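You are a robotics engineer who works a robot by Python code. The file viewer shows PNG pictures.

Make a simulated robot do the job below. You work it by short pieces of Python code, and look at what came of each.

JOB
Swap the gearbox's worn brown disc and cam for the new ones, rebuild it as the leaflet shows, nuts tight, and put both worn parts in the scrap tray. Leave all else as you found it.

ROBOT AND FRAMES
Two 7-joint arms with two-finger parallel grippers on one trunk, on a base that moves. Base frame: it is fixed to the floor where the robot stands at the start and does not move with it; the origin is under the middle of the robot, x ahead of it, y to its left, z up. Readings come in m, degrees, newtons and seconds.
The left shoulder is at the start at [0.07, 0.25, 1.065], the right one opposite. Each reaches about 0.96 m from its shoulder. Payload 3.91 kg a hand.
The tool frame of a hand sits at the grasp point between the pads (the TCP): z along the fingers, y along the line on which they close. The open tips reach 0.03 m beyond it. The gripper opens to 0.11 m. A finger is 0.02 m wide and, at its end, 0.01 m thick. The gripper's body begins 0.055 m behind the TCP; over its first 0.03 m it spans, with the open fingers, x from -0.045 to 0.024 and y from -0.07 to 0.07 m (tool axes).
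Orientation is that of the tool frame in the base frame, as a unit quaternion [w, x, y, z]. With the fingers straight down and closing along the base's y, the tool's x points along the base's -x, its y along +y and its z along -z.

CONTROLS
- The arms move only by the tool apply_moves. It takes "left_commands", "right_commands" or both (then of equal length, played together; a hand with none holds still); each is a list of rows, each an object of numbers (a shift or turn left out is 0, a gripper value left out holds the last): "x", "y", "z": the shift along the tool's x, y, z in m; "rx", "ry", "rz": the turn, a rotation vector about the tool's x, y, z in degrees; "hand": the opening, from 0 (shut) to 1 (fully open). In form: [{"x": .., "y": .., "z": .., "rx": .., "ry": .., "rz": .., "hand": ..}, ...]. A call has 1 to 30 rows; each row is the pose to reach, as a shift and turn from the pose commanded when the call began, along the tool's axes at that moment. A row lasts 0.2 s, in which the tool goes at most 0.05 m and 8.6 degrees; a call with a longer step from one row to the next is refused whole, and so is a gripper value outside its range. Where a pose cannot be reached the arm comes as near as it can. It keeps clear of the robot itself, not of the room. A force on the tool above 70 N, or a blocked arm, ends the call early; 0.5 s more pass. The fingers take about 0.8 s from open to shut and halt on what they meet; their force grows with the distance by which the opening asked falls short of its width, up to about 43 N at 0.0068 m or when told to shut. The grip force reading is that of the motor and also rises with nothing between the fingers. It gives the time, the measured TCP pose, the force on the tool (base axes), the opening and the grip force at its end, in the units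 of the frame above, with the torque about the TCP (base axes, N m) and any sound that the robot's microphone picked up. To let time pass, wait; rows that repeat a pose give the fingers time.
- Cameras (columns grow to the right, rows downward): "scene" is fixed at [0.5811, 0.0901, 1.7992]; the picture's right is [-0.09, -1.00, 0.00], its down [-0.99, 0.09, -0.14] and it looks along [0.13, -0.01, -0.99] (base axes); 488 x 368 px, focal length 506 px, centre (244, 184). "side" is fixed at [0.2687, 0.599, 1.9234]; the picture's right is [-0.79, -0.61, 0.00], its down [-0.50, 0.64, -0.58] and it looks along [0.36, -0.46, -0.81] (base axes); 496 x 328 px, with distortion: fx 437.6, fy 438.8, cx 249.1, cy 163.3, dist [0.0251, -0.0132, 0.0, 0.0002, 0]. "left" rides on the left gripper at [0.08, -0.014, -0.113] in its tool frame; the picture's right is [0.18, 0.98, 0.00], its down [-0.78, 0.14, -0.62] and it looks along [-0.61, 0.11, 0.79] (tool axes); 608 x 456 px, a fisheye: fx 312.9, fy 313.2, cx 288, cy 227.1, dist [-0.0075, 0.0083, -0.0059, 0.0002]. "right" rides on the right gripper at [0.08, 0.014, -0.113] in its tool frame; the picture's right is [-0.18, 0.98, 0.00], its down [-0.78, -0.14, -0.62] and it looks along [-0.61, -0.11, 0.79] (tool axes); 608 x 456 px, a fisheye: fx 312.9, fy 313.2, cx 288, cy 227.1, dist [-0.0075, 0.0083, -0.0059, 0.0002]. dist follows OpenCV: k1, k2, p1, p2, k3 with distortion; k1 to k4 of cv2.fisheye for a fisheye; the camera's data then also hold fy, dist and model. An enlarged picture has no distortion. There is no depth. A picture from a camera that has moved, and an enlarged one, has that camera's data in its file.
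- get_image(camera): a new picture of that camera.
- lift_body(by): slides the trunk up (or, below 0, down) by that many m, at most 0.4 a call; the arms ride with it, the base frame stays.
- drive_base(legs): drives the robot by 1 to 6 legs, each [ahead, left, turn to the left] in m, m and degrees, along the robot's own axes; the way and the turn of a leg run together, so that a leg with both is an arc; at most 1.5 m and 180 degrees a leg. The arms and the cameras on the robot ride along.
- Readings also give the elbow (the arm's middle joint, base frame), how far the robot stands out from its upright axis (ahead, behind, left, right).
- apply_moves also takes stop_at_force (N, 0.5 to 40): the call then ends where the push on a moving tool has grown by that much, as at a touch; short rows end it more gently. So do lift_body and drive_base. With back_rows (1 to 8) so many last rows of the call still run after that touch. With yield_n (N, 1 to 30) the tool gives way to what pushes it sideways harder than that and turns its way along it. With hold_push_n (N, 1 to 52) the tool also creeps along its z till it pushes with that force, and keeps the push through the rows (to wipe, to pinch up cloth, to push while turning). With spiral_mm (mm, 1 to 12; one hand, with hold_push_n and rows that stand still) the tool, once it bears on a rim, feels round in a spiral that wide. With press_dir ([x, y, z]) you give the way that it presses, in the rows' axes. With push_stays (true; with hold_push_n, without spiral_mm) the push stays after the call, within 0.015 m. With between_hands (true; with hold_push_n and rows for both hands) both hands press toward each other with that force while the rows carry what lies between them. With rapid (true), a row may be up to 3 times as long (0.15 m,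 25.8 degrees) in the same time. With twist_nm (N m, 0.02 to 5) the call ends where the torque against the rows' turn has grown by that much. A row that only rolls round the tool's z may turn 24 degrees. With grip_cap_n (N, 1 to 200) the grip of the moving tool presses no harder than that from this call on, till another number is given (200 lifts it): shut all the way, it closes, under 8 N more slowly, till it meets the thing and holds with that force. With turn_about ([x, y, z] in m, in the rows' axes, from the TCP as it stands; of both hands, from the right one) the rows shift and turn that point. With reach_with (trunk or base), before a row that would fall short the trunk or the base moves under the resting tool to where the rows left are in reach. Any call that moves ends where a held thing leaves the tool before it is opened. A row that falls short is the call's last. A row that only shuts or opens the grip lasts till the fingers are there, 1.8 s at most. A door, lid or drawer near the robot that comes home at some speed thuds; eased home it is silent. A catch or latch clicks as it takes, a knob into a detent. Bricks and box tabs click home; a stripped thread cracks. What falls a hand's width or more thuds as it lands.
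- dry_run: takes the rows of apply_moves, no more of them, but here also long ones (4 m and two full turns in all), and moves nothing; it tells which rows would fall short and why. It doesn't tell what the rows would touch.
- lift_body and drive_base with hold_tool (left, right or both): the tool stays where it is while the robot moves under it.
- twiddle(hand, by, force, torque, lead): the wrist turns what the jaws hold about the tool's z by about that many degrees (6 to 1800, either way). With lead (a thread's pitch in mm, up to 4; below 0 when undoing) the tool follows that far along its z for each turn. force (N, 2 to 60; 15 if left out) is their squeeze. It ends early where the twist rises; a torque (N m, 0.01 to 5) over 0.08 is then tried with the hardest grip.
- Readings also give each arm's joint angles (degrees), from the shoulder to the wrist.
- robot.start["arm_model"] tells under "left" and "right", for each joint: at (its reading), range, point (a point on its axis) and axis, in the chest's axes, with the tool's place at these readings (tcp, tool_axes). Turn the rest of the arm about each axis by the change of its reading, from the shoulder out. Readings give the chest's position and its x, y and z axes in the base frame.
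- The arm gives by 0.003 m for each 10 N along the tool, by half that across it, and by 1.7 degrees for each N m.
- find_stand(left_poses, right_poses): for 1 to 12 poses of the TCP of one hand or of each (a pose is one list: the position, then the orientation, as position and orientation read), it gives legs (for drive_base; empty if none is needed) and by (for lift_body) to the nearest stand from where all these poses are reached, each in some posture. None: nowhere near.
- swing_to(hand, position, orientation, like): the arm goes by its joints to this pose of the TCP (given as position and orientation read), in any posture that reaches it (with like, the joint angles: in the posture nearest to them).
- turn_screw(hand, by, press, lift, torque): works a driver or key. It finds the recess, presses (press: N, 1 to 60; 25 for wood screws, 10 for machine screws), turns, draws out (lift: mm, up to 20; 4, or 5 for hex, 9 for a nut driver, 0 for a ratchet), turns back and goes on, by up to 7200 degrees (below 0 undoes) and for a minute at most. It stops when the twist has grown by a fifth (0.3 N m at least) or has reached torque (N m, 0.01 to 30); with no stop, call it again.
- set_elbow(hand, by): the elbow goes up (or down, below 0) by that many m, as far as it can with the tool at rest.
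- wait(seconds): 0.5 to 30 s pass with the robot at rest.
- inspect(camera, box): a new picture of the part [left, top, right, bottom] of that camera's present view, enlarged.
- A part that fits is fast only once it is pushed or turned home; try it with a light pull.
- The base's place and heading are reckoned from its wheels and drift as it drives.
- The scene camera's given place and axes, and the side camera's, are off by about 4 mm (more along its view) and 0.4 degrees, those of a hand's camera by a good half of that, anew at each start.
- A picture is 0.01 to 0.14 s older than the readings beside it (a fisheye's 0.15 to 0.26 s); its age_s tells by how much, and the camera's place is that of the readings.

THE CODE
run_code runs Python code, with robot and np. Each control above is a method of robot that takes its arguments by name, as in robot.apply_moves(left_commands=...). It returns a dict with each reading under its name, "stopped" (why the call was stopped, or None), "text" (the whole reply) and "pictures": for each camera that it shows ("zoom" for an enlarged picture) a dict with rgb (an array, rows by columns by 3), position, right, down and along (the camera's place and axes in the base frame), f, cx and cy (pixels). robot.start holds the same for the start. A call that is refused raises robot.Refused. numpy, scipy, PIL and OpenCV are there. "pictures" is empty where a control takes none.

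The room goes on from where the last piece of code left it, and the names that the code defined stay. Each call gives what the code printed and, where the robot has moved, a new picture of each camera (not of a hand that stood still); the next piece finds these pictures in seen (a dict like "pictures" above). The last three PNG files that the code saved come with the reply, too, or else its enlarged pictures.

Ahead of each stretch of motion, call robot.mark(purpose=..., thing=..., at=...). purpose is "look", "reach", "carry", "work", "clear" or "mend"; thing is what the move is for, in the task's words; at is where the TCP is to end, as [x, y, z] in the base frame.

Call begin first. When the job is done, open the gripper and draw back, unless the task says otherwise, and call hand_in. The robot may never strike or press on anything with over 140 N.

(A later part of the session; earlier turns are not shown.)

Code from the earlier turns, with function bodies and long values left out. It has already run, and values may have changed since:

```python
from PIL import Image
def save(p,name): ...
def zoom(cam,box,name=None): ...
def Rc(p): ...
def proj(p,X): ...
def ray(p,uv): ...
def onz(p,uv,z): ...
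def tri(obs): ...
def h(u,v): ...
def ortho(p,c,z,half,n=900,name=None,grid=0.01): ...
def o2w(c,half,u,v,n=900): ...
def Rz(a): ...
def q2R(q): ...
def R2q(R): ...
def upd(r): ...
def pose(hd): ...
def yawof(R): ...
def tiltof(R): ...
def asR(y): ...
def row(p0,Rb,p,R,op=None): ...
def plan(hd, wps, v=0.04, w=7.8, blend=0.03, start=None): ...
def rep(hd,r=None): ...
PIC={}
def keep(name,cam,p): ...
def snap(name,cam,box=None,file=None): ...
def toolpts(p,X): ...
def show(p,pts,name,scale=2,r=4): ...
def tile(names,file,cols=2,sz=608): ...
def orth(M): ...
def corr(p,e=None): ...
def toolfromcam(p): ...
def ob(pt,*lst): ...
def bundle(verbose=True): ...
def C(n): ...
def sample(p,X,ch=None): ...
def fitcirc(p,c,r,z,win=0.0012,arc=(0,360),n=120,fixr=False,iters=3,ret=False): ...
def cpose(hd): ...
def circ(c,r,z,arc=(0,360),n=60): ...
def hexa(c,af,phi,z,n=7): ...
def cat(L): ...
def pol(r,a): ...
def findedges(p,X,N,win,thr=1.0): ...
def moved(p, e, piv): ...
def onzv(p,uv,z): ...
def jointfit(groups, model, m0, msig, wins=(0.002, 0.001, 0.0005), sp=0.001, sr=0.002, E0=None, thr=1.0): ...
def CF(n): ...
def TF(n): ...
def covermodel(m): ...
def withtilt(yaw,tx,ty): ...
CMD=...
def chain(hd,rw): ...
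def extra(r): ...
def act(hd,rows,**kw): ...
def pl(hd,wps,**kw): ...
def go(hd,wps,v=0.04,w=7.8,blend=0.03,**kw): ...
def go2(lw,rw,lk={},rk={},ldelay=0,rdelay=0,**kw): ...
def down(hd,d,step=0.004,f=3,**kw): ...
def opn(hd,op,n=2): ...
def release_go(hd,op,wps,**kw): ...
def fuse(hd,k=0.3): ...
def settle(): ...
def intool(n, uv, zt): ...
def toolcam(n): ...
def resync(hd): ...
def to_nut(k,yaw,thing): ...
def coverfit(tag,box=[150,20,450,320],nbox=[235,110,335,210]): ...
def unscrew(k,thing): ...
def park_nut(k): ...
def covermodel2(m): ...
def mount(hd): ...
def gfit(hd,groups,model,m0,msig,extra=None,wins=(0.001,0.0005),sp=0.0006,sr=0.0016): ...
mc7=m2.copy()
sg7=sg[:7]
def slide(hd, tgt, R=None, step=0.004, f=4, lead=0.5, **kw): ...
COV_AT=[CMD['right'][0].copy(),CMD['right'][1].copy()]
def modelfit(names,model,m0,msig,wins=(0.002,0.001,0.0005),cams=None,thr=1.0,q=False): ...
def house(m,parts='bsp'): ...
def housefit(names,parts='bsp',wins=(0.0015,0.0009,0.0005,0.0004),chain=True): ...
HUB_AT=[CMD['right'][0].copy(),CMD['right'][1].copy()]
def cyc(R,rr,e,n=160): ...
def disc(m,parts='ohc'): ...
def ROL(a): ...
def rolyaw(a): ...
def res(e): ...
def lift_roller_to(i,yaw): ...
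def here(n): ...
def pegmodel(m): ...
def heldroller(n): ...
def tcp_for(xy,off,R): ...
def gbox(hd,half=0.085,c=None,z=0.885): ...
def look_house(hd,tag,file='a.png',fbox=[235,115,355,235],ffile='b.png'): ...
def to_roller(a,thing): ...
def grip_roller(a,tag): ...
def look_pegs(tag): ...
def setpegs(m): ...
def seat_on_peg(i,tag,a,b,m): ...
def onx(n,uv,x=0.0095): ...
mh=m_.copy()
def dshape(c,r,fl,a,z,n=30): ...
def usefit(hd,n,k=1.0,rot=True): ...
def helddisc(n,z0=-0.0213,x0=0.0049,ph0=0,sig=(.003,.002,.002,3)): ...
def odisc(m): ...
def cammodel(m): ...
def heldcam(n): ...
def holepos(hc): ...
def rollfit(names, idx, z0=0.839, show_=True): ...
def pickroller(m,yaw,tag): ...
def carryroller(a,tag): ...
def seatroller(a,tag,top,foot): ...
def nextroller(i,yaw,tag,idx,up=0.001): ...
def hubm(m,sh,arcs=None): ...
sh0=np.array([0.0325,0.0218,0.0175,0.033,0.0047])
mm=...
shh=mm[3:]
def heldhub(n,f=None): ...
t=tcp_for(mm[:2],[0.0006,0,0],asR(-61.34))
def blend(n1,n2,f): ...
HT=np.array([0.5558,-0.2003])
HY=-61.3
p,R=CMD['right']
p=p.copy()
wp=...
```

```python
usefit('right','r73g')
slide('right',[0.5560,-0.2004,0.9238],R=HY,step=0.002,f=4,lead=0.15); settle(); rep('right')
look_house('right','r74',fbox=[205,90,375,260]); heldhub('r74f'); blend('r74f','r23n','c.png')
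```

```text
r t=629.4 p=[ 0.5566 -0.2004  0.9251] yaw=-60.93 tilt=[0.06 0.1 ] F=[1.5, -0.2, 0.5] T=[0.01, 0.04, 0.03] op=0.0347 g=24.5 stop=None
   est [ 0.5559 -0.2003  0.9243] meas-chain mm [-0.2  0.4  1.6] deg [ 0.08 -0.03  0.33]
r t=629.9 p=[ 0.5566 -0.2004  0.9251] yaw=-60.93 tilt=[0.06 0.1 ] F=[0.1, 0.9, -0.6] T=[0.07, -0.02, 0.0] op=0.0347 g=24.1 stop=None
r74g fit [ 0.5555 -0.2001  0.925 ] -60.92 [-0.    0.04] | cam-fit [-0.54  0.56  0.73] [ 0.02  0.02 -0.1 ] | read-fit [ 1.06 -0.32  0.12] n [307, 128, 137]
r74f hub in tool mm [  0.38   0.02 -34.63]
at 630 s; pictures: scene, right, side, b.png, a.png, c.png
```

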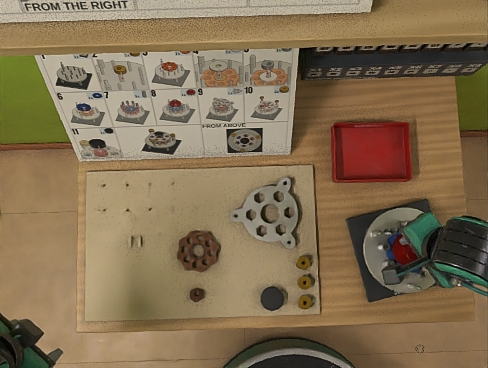

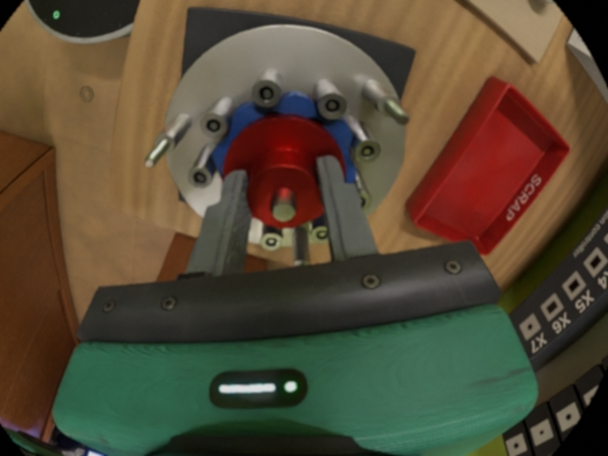

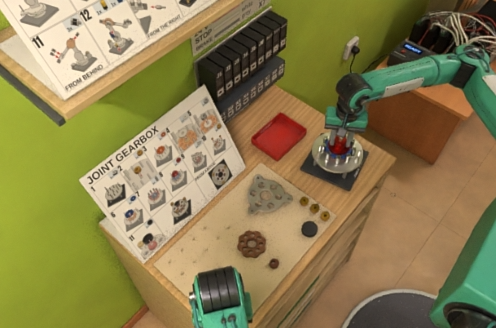

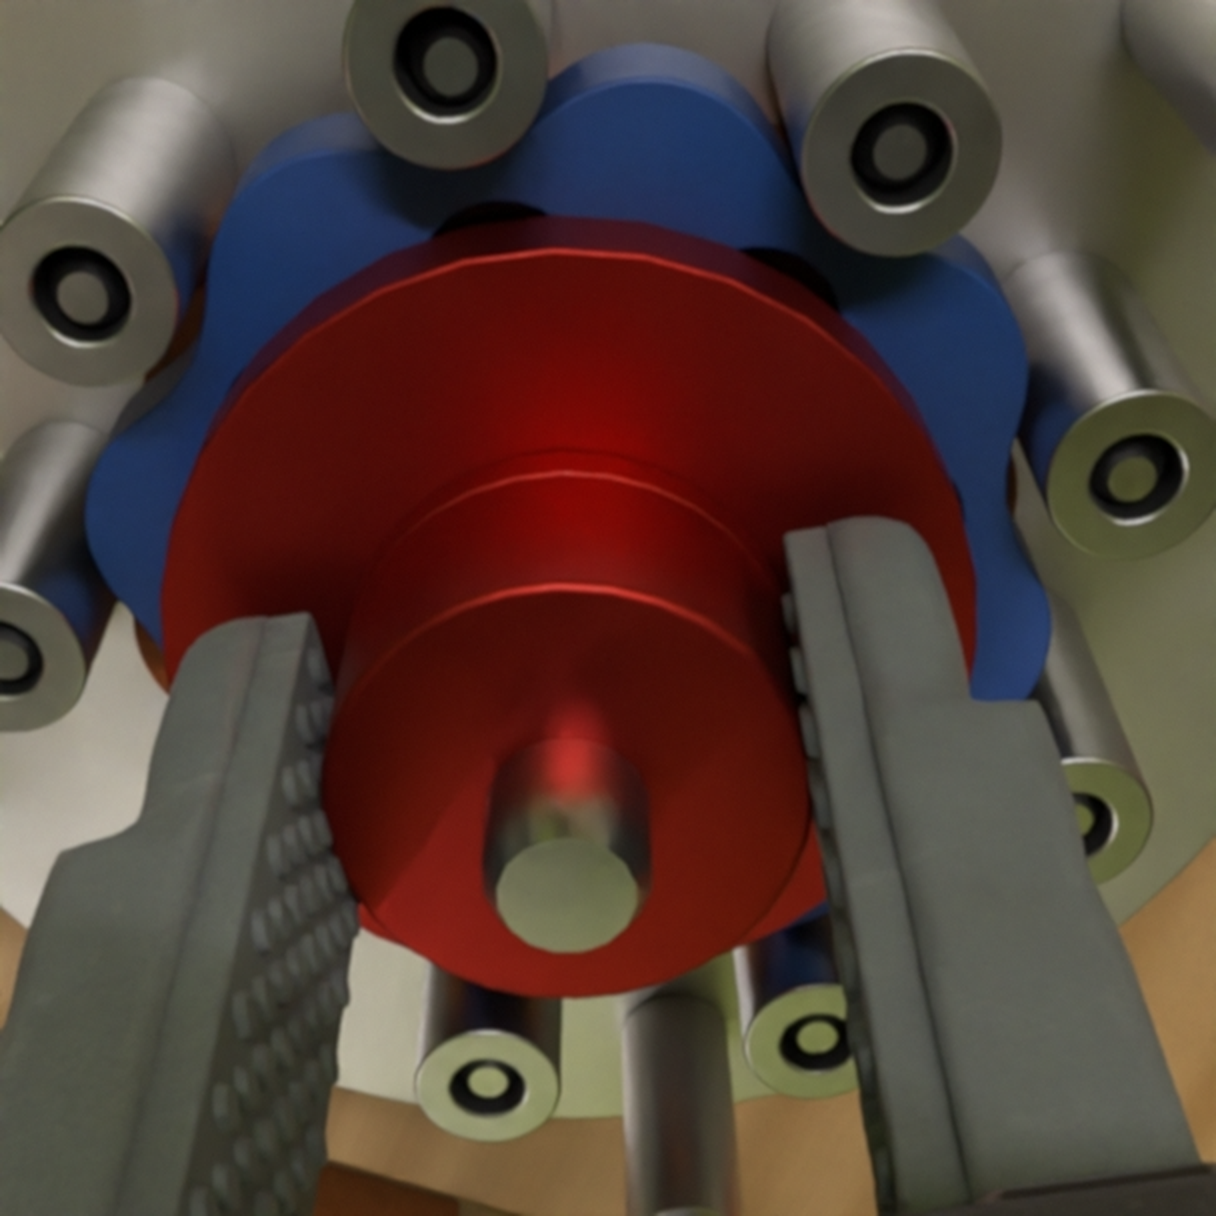

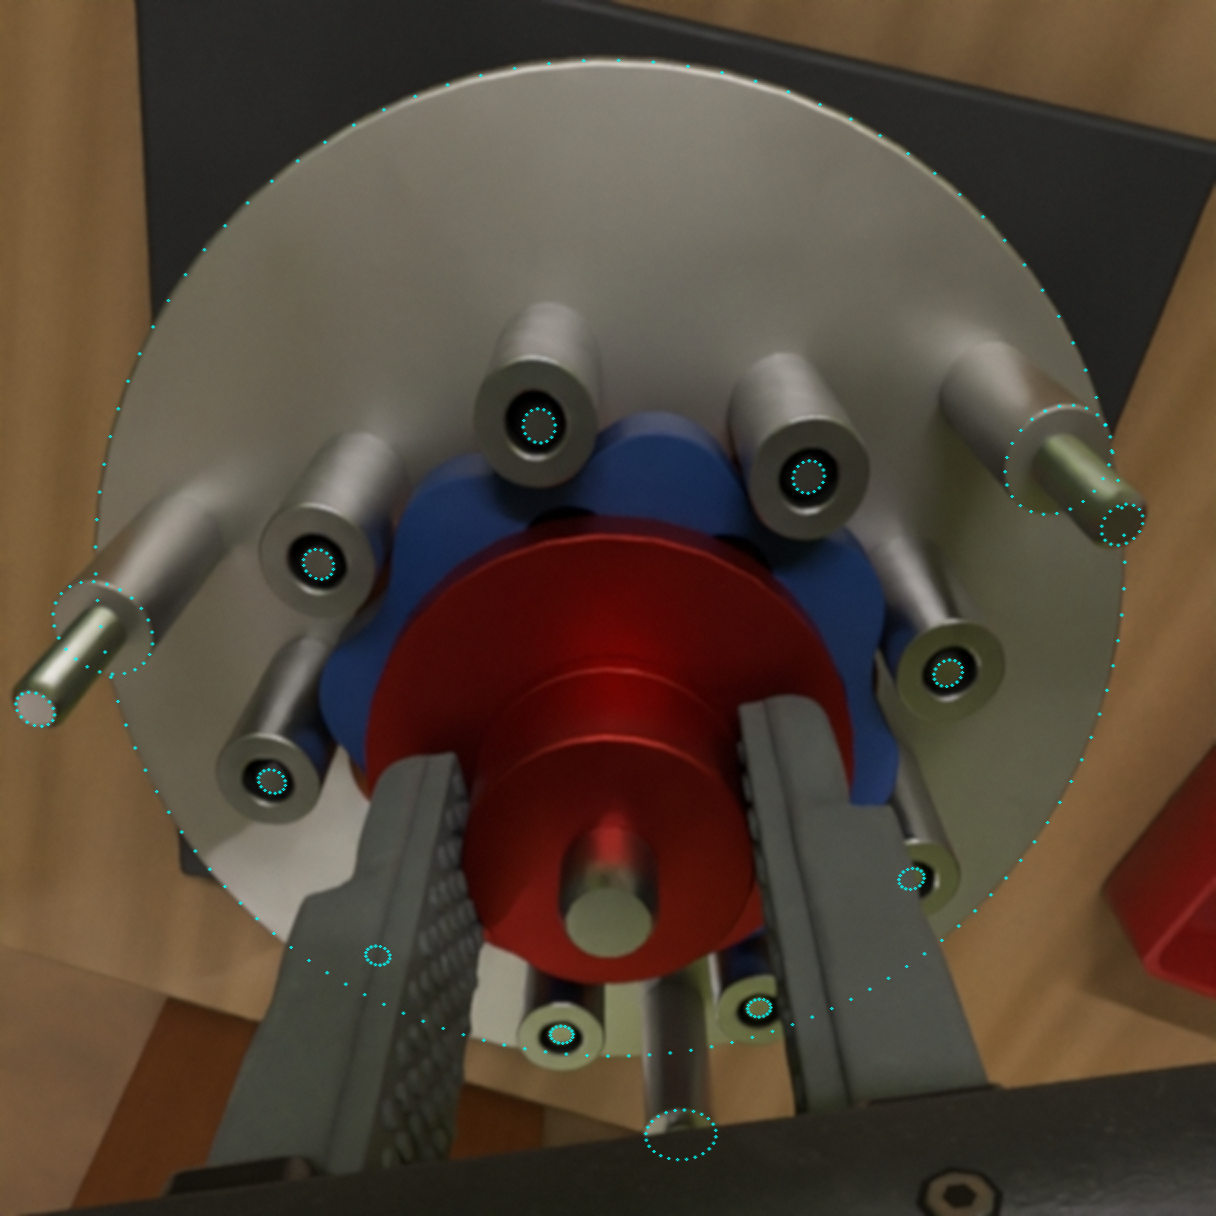

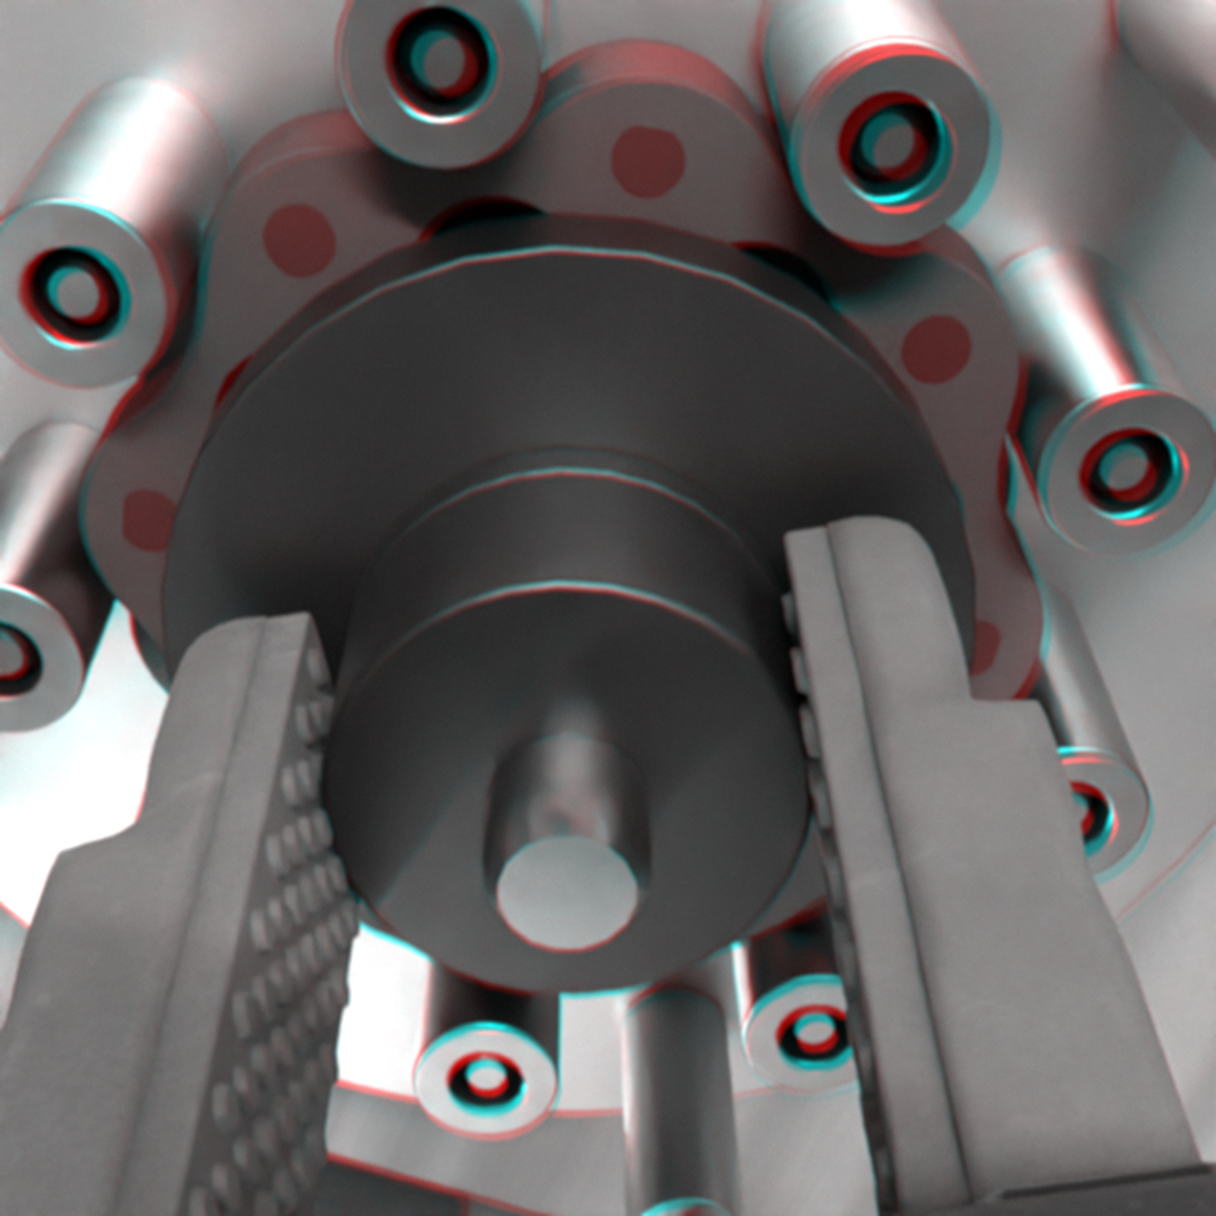

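```python
usefit('right','r74g'); p,R=CMD['right']
slide('right',p+[0.0004,-0.0002,-0.002],R=-61.2,step=0.0007,f=4,lead=0.5)
p,R=CMD['right']
robot.mark(purpose='clear',thing='red hub',at=[float(p[0]),float(p[1]),0.99])
act('right',[dict(hand=0.048/0.11)])
p,R=CMD['right']; p=p.copy(); Cv=COV_AT[0]; CY=yawof(COV_AT[1]); print(Cv,CY,mc7,sg7)
robot.mark(purpose='reach',thing='cover',at=[float(x) for x in Cv])
wp=[([p[0],p[1],0.96],R,0.048),([p[0],p[1],0.995],R,0.05),([Cv[0]-0.01,Cv[1]-0.04,0.96],CY,0.11),([Cv[0],Cv[1],0.92],CY,0.11),([Cv[0],Cv[1],0.862],CY,0.11)]
go('right',wp,blend=0.02); settle()
snap('r75g','right',[150,20,430,290]); here('r75g')
m0=np.r_[Cv[:2],0.8226,mc7[3]+(CY+61.1),mc7[4:]]
mcv=modelfit(['r75g'],lambda m:covermodel2(np.r_[m,mc7[4:]]),m0[:4],[.003,.003,.002,2],wins=(0.003,0.0015,0.0007,0.0004),thr=0.5)
show(CF('r75g'),covermodel2(np.r_[mcv,mc7[4:]])[0],'a.png',r=1); print(CMD['right'][0])
snap('s75','scene',[350,205,465,295],'c.png')
```

```text
r t=631.3 p=[ 0.5566 -0.2007  0.9251] yaw=-61.49 tilt=[-0.04  0.16] F=[0.2, 0.5, -0.7] T=[0.02, 0.01, -0.03] op=0.0347 g=24.2 stop=stopped in row 3 (right hand): the force on the tool changed by as much as was asked; the commanded pose now lies on the row's line, as far along as the tool got
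  > stopped in row 3 (right hand): the force on the tool changed by as much as was asked; the commanded pose now lies on the row's line, as far along as the tool got
   est [ 0.5558 -0.2003  0.9248] meas-chain mm [-0.2 -0.1  1.8] deg [ 0.12  0.07 -0.28]
r t=632.1 p=[ 0.5562 -0.2012  0.9252] yaw=-61.49 tilt=[-0.04  0.16] F=[-0.9, 0.7, 0.1] T=[0.01, -0.05, 0.0] op=0.0483 g=0.0 stop=None
   est [ 0.5559 -0.2005  0.9249] meas-chain mm [ 0.5 -0.5  0.6] deg [ 0.06  0.06 -0.17]
[0.647  0.0398 0.8428] -31.257095285466853 [  0.5559  -0.2011   0.8998 -61.3826   0.0367   0.0197   0.0534] [0.    0.    0.    0.002 0.    0.    0.   ]
r t=635.1 p=[0.6459 0.0408 0.861 ] yaw=-31.07 tilt=[ 0.22 -0.06] F=[0.5, 0.6, 0.5] T=[0.0, -0.01, 0.02] op=0.1096 g=0.0 stop=None
   est [0.6466 0.04   0.8616] meas-chain mm [-1.3  0.7 -1.4] deg [-0.11 -0.27  0.21]
  fit [  0.6466   0.0403   0.8237 -31.6979] n 327 inl 265
[0.6466 0.04   0.8616]
at 636 s; pictures: scene, right, side, a.png, c.png
```

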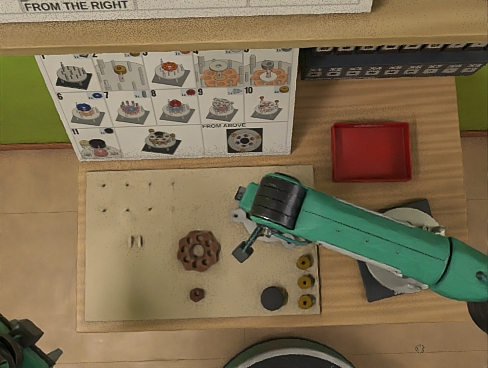

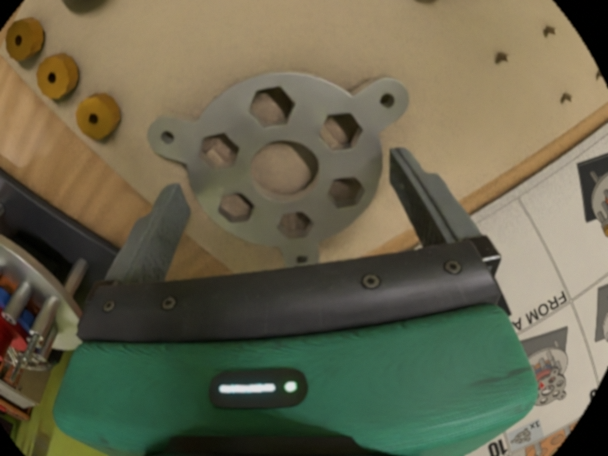

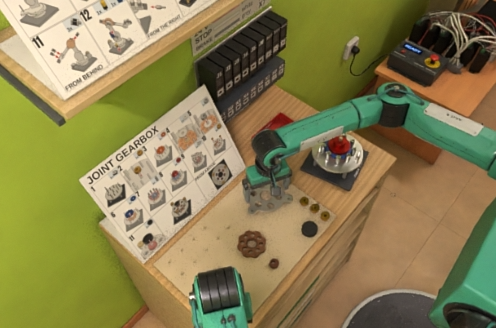

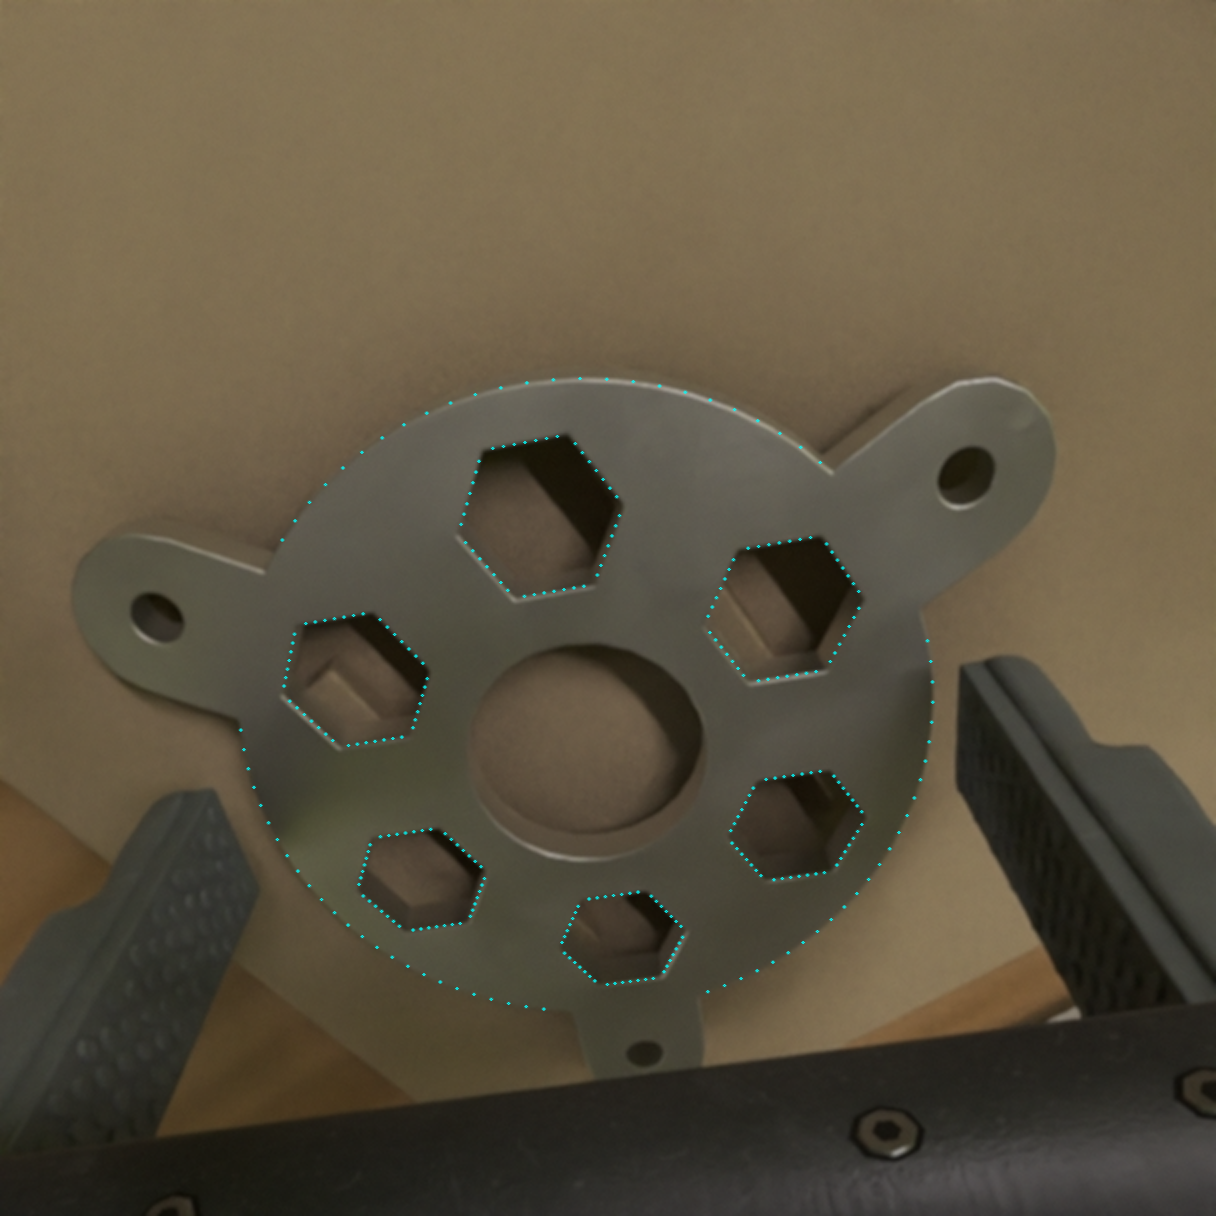

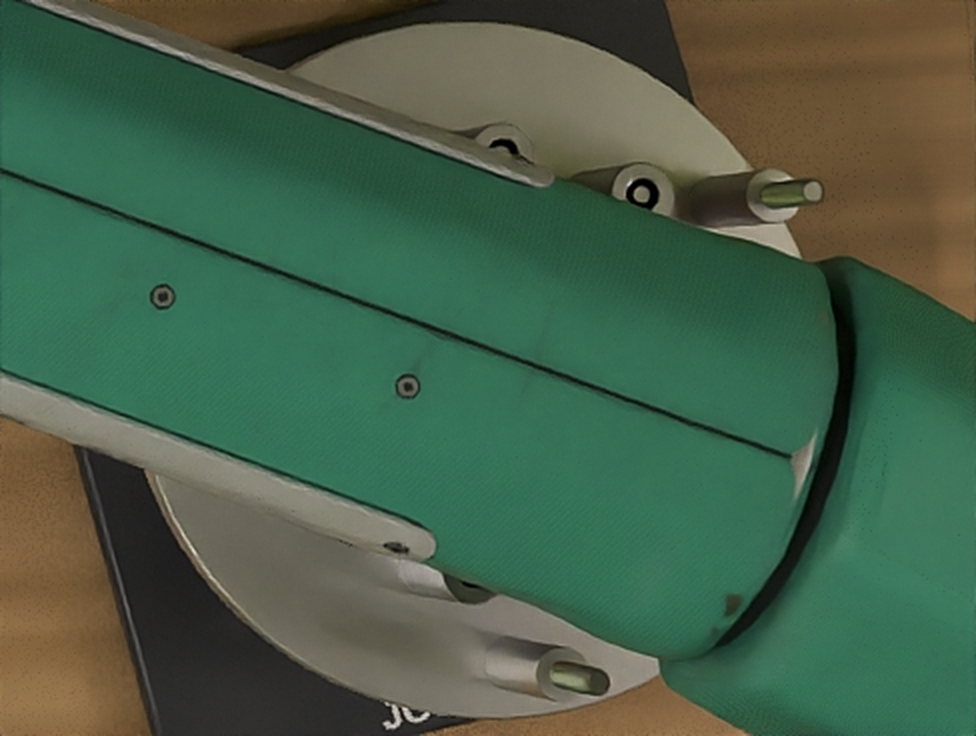

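```python
def cov(m):
    X,N=covermodel2(np.r_[m[:4],mc7[4:]]); return X,N
def heldcover(ns,f=None,z0=-0.020):
    ts=[toolcam(n) for n in ns]
    m=modelfit(None,cov,[0,0,z0,0],[.002,.002,.002,2],wins=(0.002,0.001,0.0005,0.0004),cams=ts,thr=0.5,q=True)
    print(ns,'cover in tool mm',np.round(m[:3]*1e3,2),'deg',round(m[3],2))
    if f: show(ts[0],cov(m)[0],f,r=1)
    return m
print([k for k in PIC if k.startswith(('r17','r18','r19','r20','r21'))])
for n in ['r18g','r19g','r20g','r21g']:
    if n in PIC: heldcover([n],'a.png' if n=='r19g' else None)
heldcover(['r75g'],z0=-0.038)
for n in ['r18g','r19g']: print(n,TF(n)[0],yawof(TF(n)[1]),tiltof(TF(n)[1]))
```

```text
['r17g', 'r17L', 'r17R', 'r18g', 'r18L', 'r18R', 'r19g', 'r19L', 'r19R', 'r20g', 'r21g']
['r18g'] cover in tool mm [ -0.58  -0.22 -20.12] deg -0.25
['r19g'] cover in tool mm [ -0.61  -0.12 -20.24] deg -0.26
['r20g'] cover in tool mm [ -0.67  -0.1  -20.28] deg -0.29
['r21g'] cover in tool mm [ -0.57  -0.05 -20.15] deg -0.29
['r75g'] cover in tool mm [ -0.24   0.29 -38.05] deg -0.57
r18g [ 0.5563 -0.2015  0.9199] -61.07551110200395 [0.1818 0.0365]
r19g [ 0.5551 -0.2012  0.9446] -61.05231576249811 [0.1165 0.1804]
at 636 s; pictures: a.png
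```

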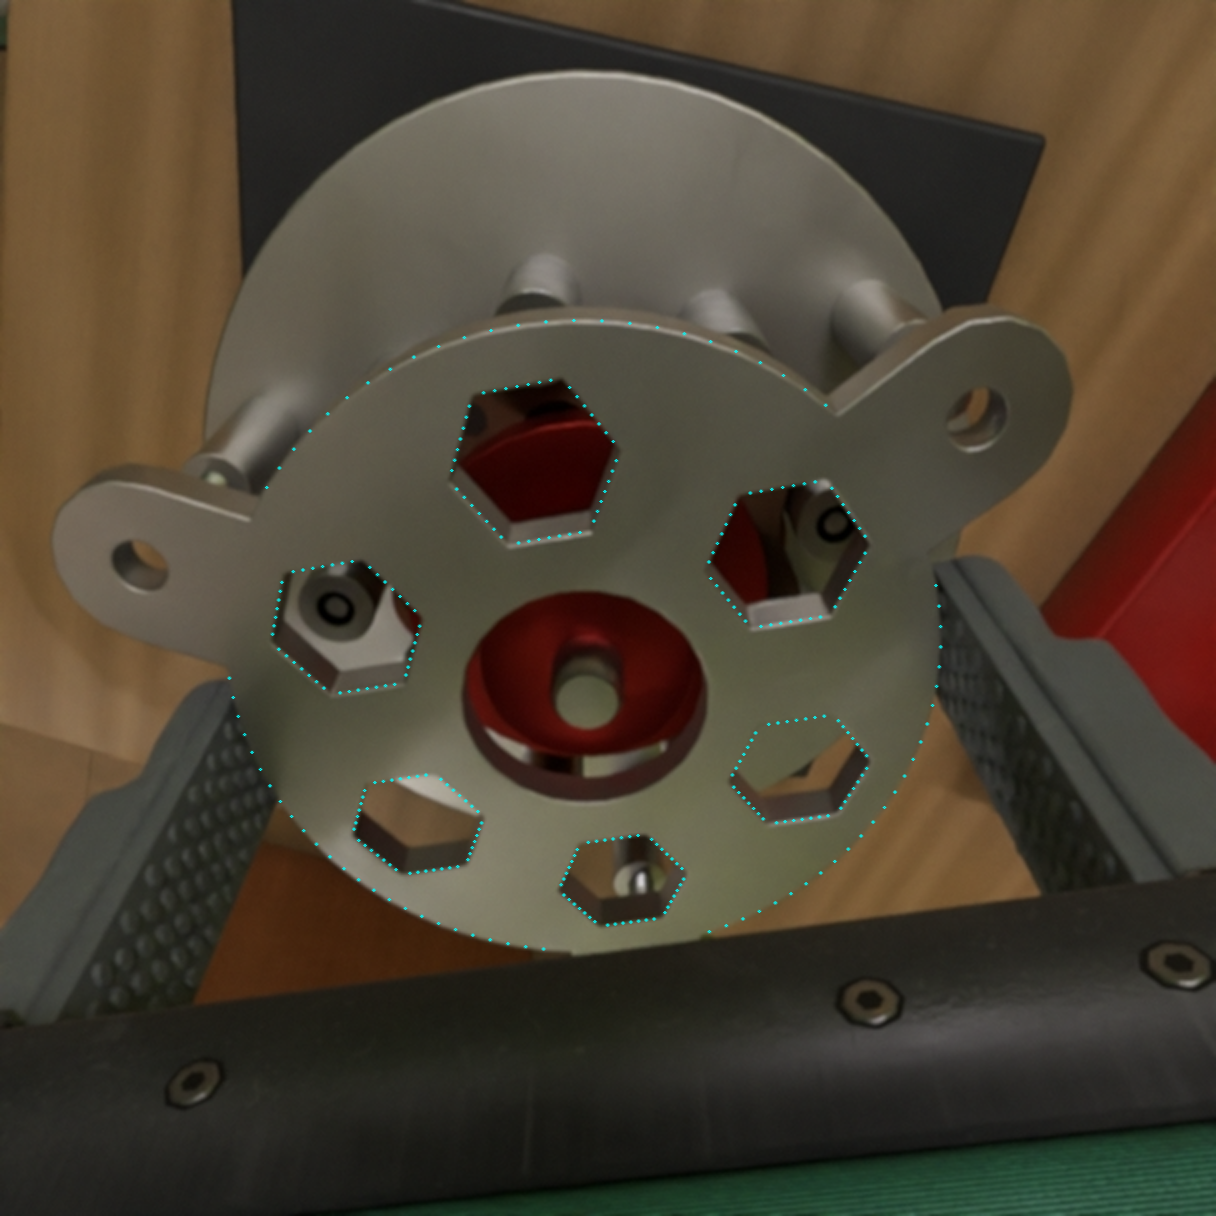

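```python
CY=mcv[3]+0.28; t=tcp_for(mcv[:2],[-0.0004,-0.0001,0],asR(CY))
r=slide('right',[t[0],t[1],mcv[2]+0.0202],R=CY,step=0.003,f=4,lead=0.35)
if not r['stopped']:
    act('right',[dict(hand=0.0)],grip_cap_n=28); settle()
snap('r76g','right',[150,40,430,290]); hc=heldcover(['r76g'],'a.png')
```

```text
r t=637.2 p=[0.6476 0.0412 0.8444] yaw=-31.47 tilt=[ 0.33 -0.09] F=[-0.5, -0.7, 0.0] T=[0.0, 0.02, 0.0] op=0.1096 g=0.1 stop=None
   est [0.647  0.0405 0.8441] meas-chain mm [-0.   0.8  0.8] deg [-0.08 -0.33 -0.1 ]
r t=637.9 p=[0.6481 0.0411 0.8442] yaw=-31.47 tilt=[ 0.3 -0.2] F=[-1.0, 0.0, -0.4] T=[0.01, -0.04, -0.01] op=0.1072 g=25.9 stop=None
   est [0.6471 0.0406 0.8442] meas-chain mm [0.4 0.5 0.4] deg [-0.14 -0.17 -0.07]
['r76g'] cover in tool mm [  0.01  -0.14 -21.1 ] deg -0.07
at 638 s; pictures: scene, right, side, a.png
```

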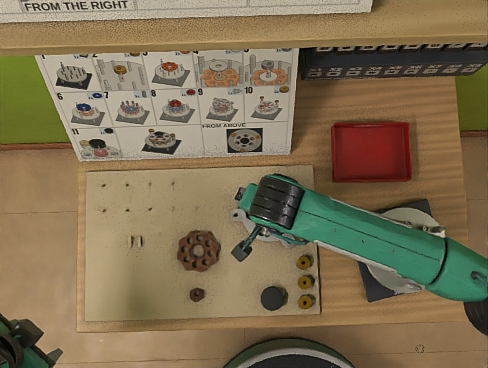

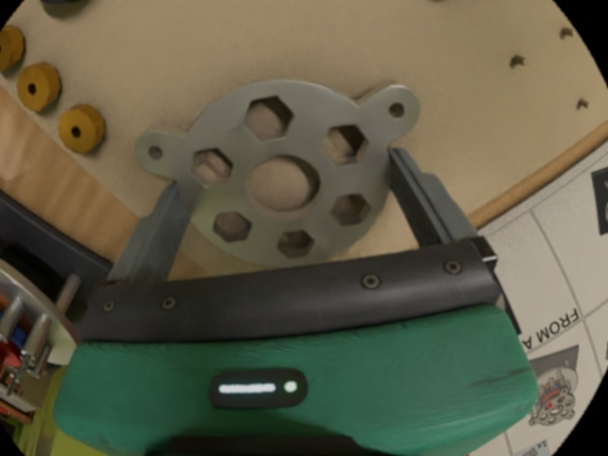

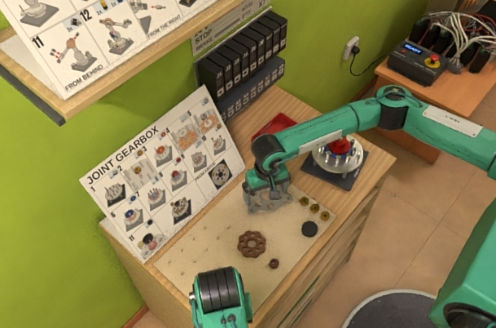

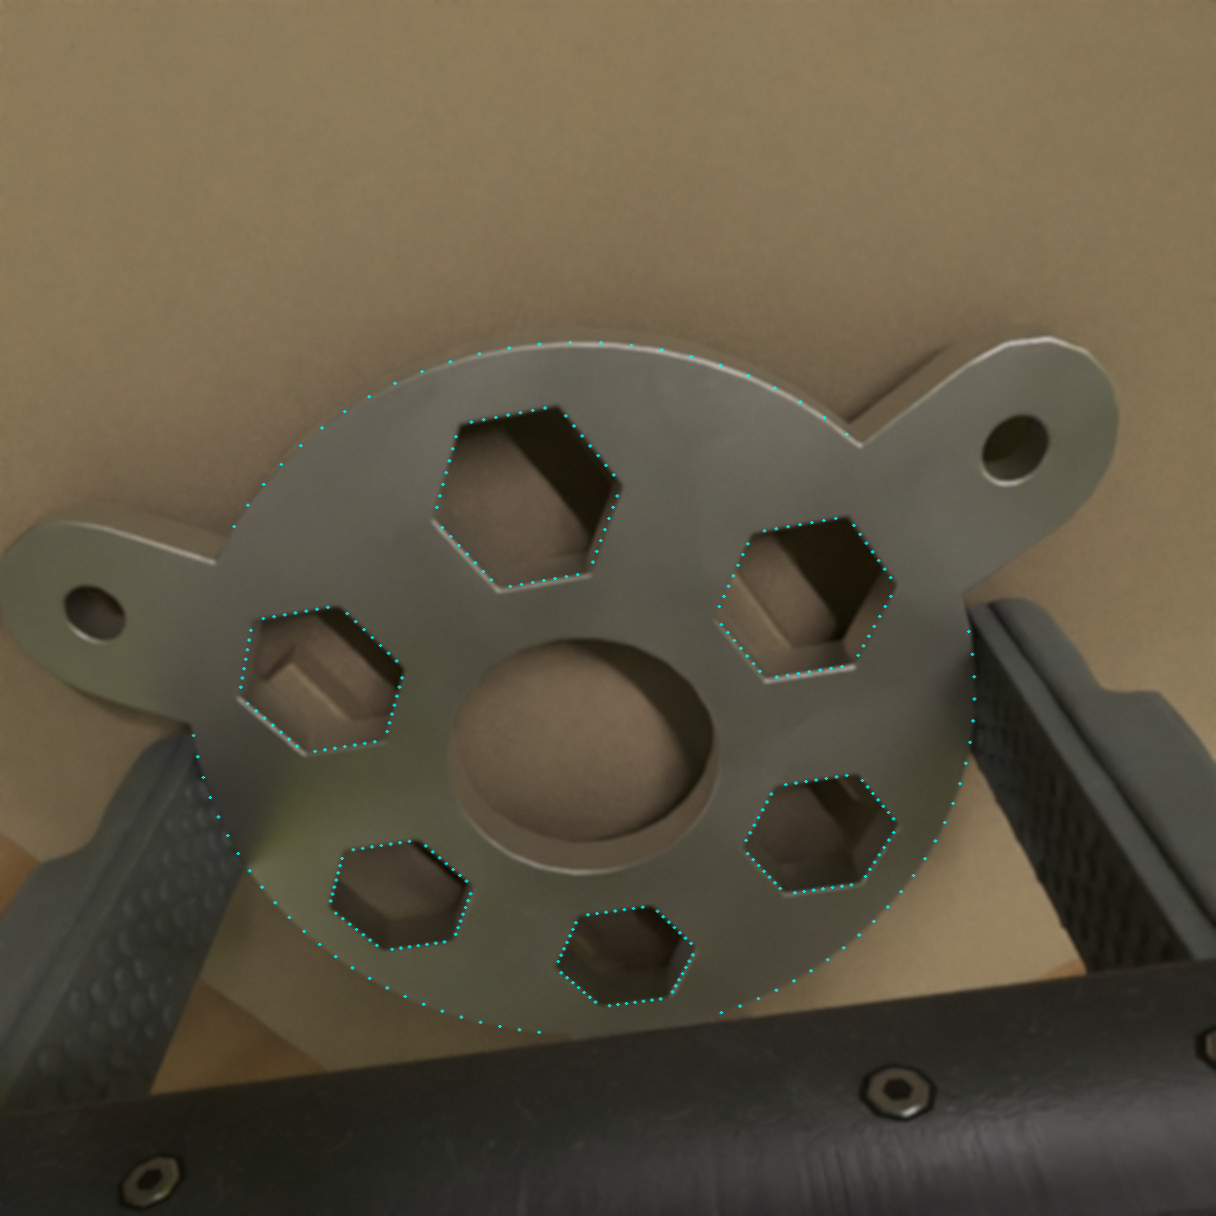

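```python
CTG=np.array([0.5559,-0.2010]); CY=-61.33-hc[3]; t=tcp_for(CTG,[hc[0],hc[1],0],asR(CY))
robot.mark(purpose='carry',thing='cover',at=[float(t[0]),float(t[1]),0.921])
p,R=CMD['right']; p=p.copy()
wp=[([p[0],p[1],0.89],R,None),([p[0]-0.02,p[1]-0.05,0.985],-38,None),([t[0],t[1],0.995],CY,None),([t[0],t[1],0.968],CY,None),([t[0],t[1],0.949],CY,None)]
go('right',wp,blend=0.02); settle()
snap('r77g','right',[140,10,440,290]); snap('r77L','right',[140,70,290,220]); snap('r77R','right',[290,40,440,190])
jointfit([['r77g','r77L','r77R']],lambda m:house(mh,'b'),[0.],[1e-6],wins=(0.0015,0.0009,0.0005,0.0004))
hc2=heldcover(['r77g','r77L','r77R'],z0=hc[2])
show(CF('r77g'),house(mh)[0],'a.png',r=1); show(CF('r77L'),house(mh)[0],'b.png',r=1); show(CF('r77R'),house(mh)[0],'c.png',r=1); print(t,CY)
```

```text
r t=641.6 p=[ 0.5568 -0.2013  0.9476] yaw=-61.34 tilt=[-0.16 -0.04] F=[0.3, -0.1, -1.5] T=[0.0, 0.01, 0.0] op=0.1072 g=25.7 stop=None
   est [ 0.5562 -0.2011  0.9488] meas-chain mm [ 0.7 -0.7 -0.6] deg [-0.06  0.19 -0.16]
r77g fit [ 0.5573 -0.2013  0.9484] -61.47 [-0.16 -0.12] | cam-fit [-0.62 -0.64  0.93] [0.03 0.05 0.  ] | read-fit [-0.52 -0.01 -0.7 ] n [65, 17, 22]
['r77g', 'r77L', 'r77R'] cover in tool mm [  0.06  -0.13 -21.09] deg -0.13
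[ 0.556  -0.2009] -61.25664432726407
at 642 s; pictures: scene, right, side, a.png, b.png, c.png
```

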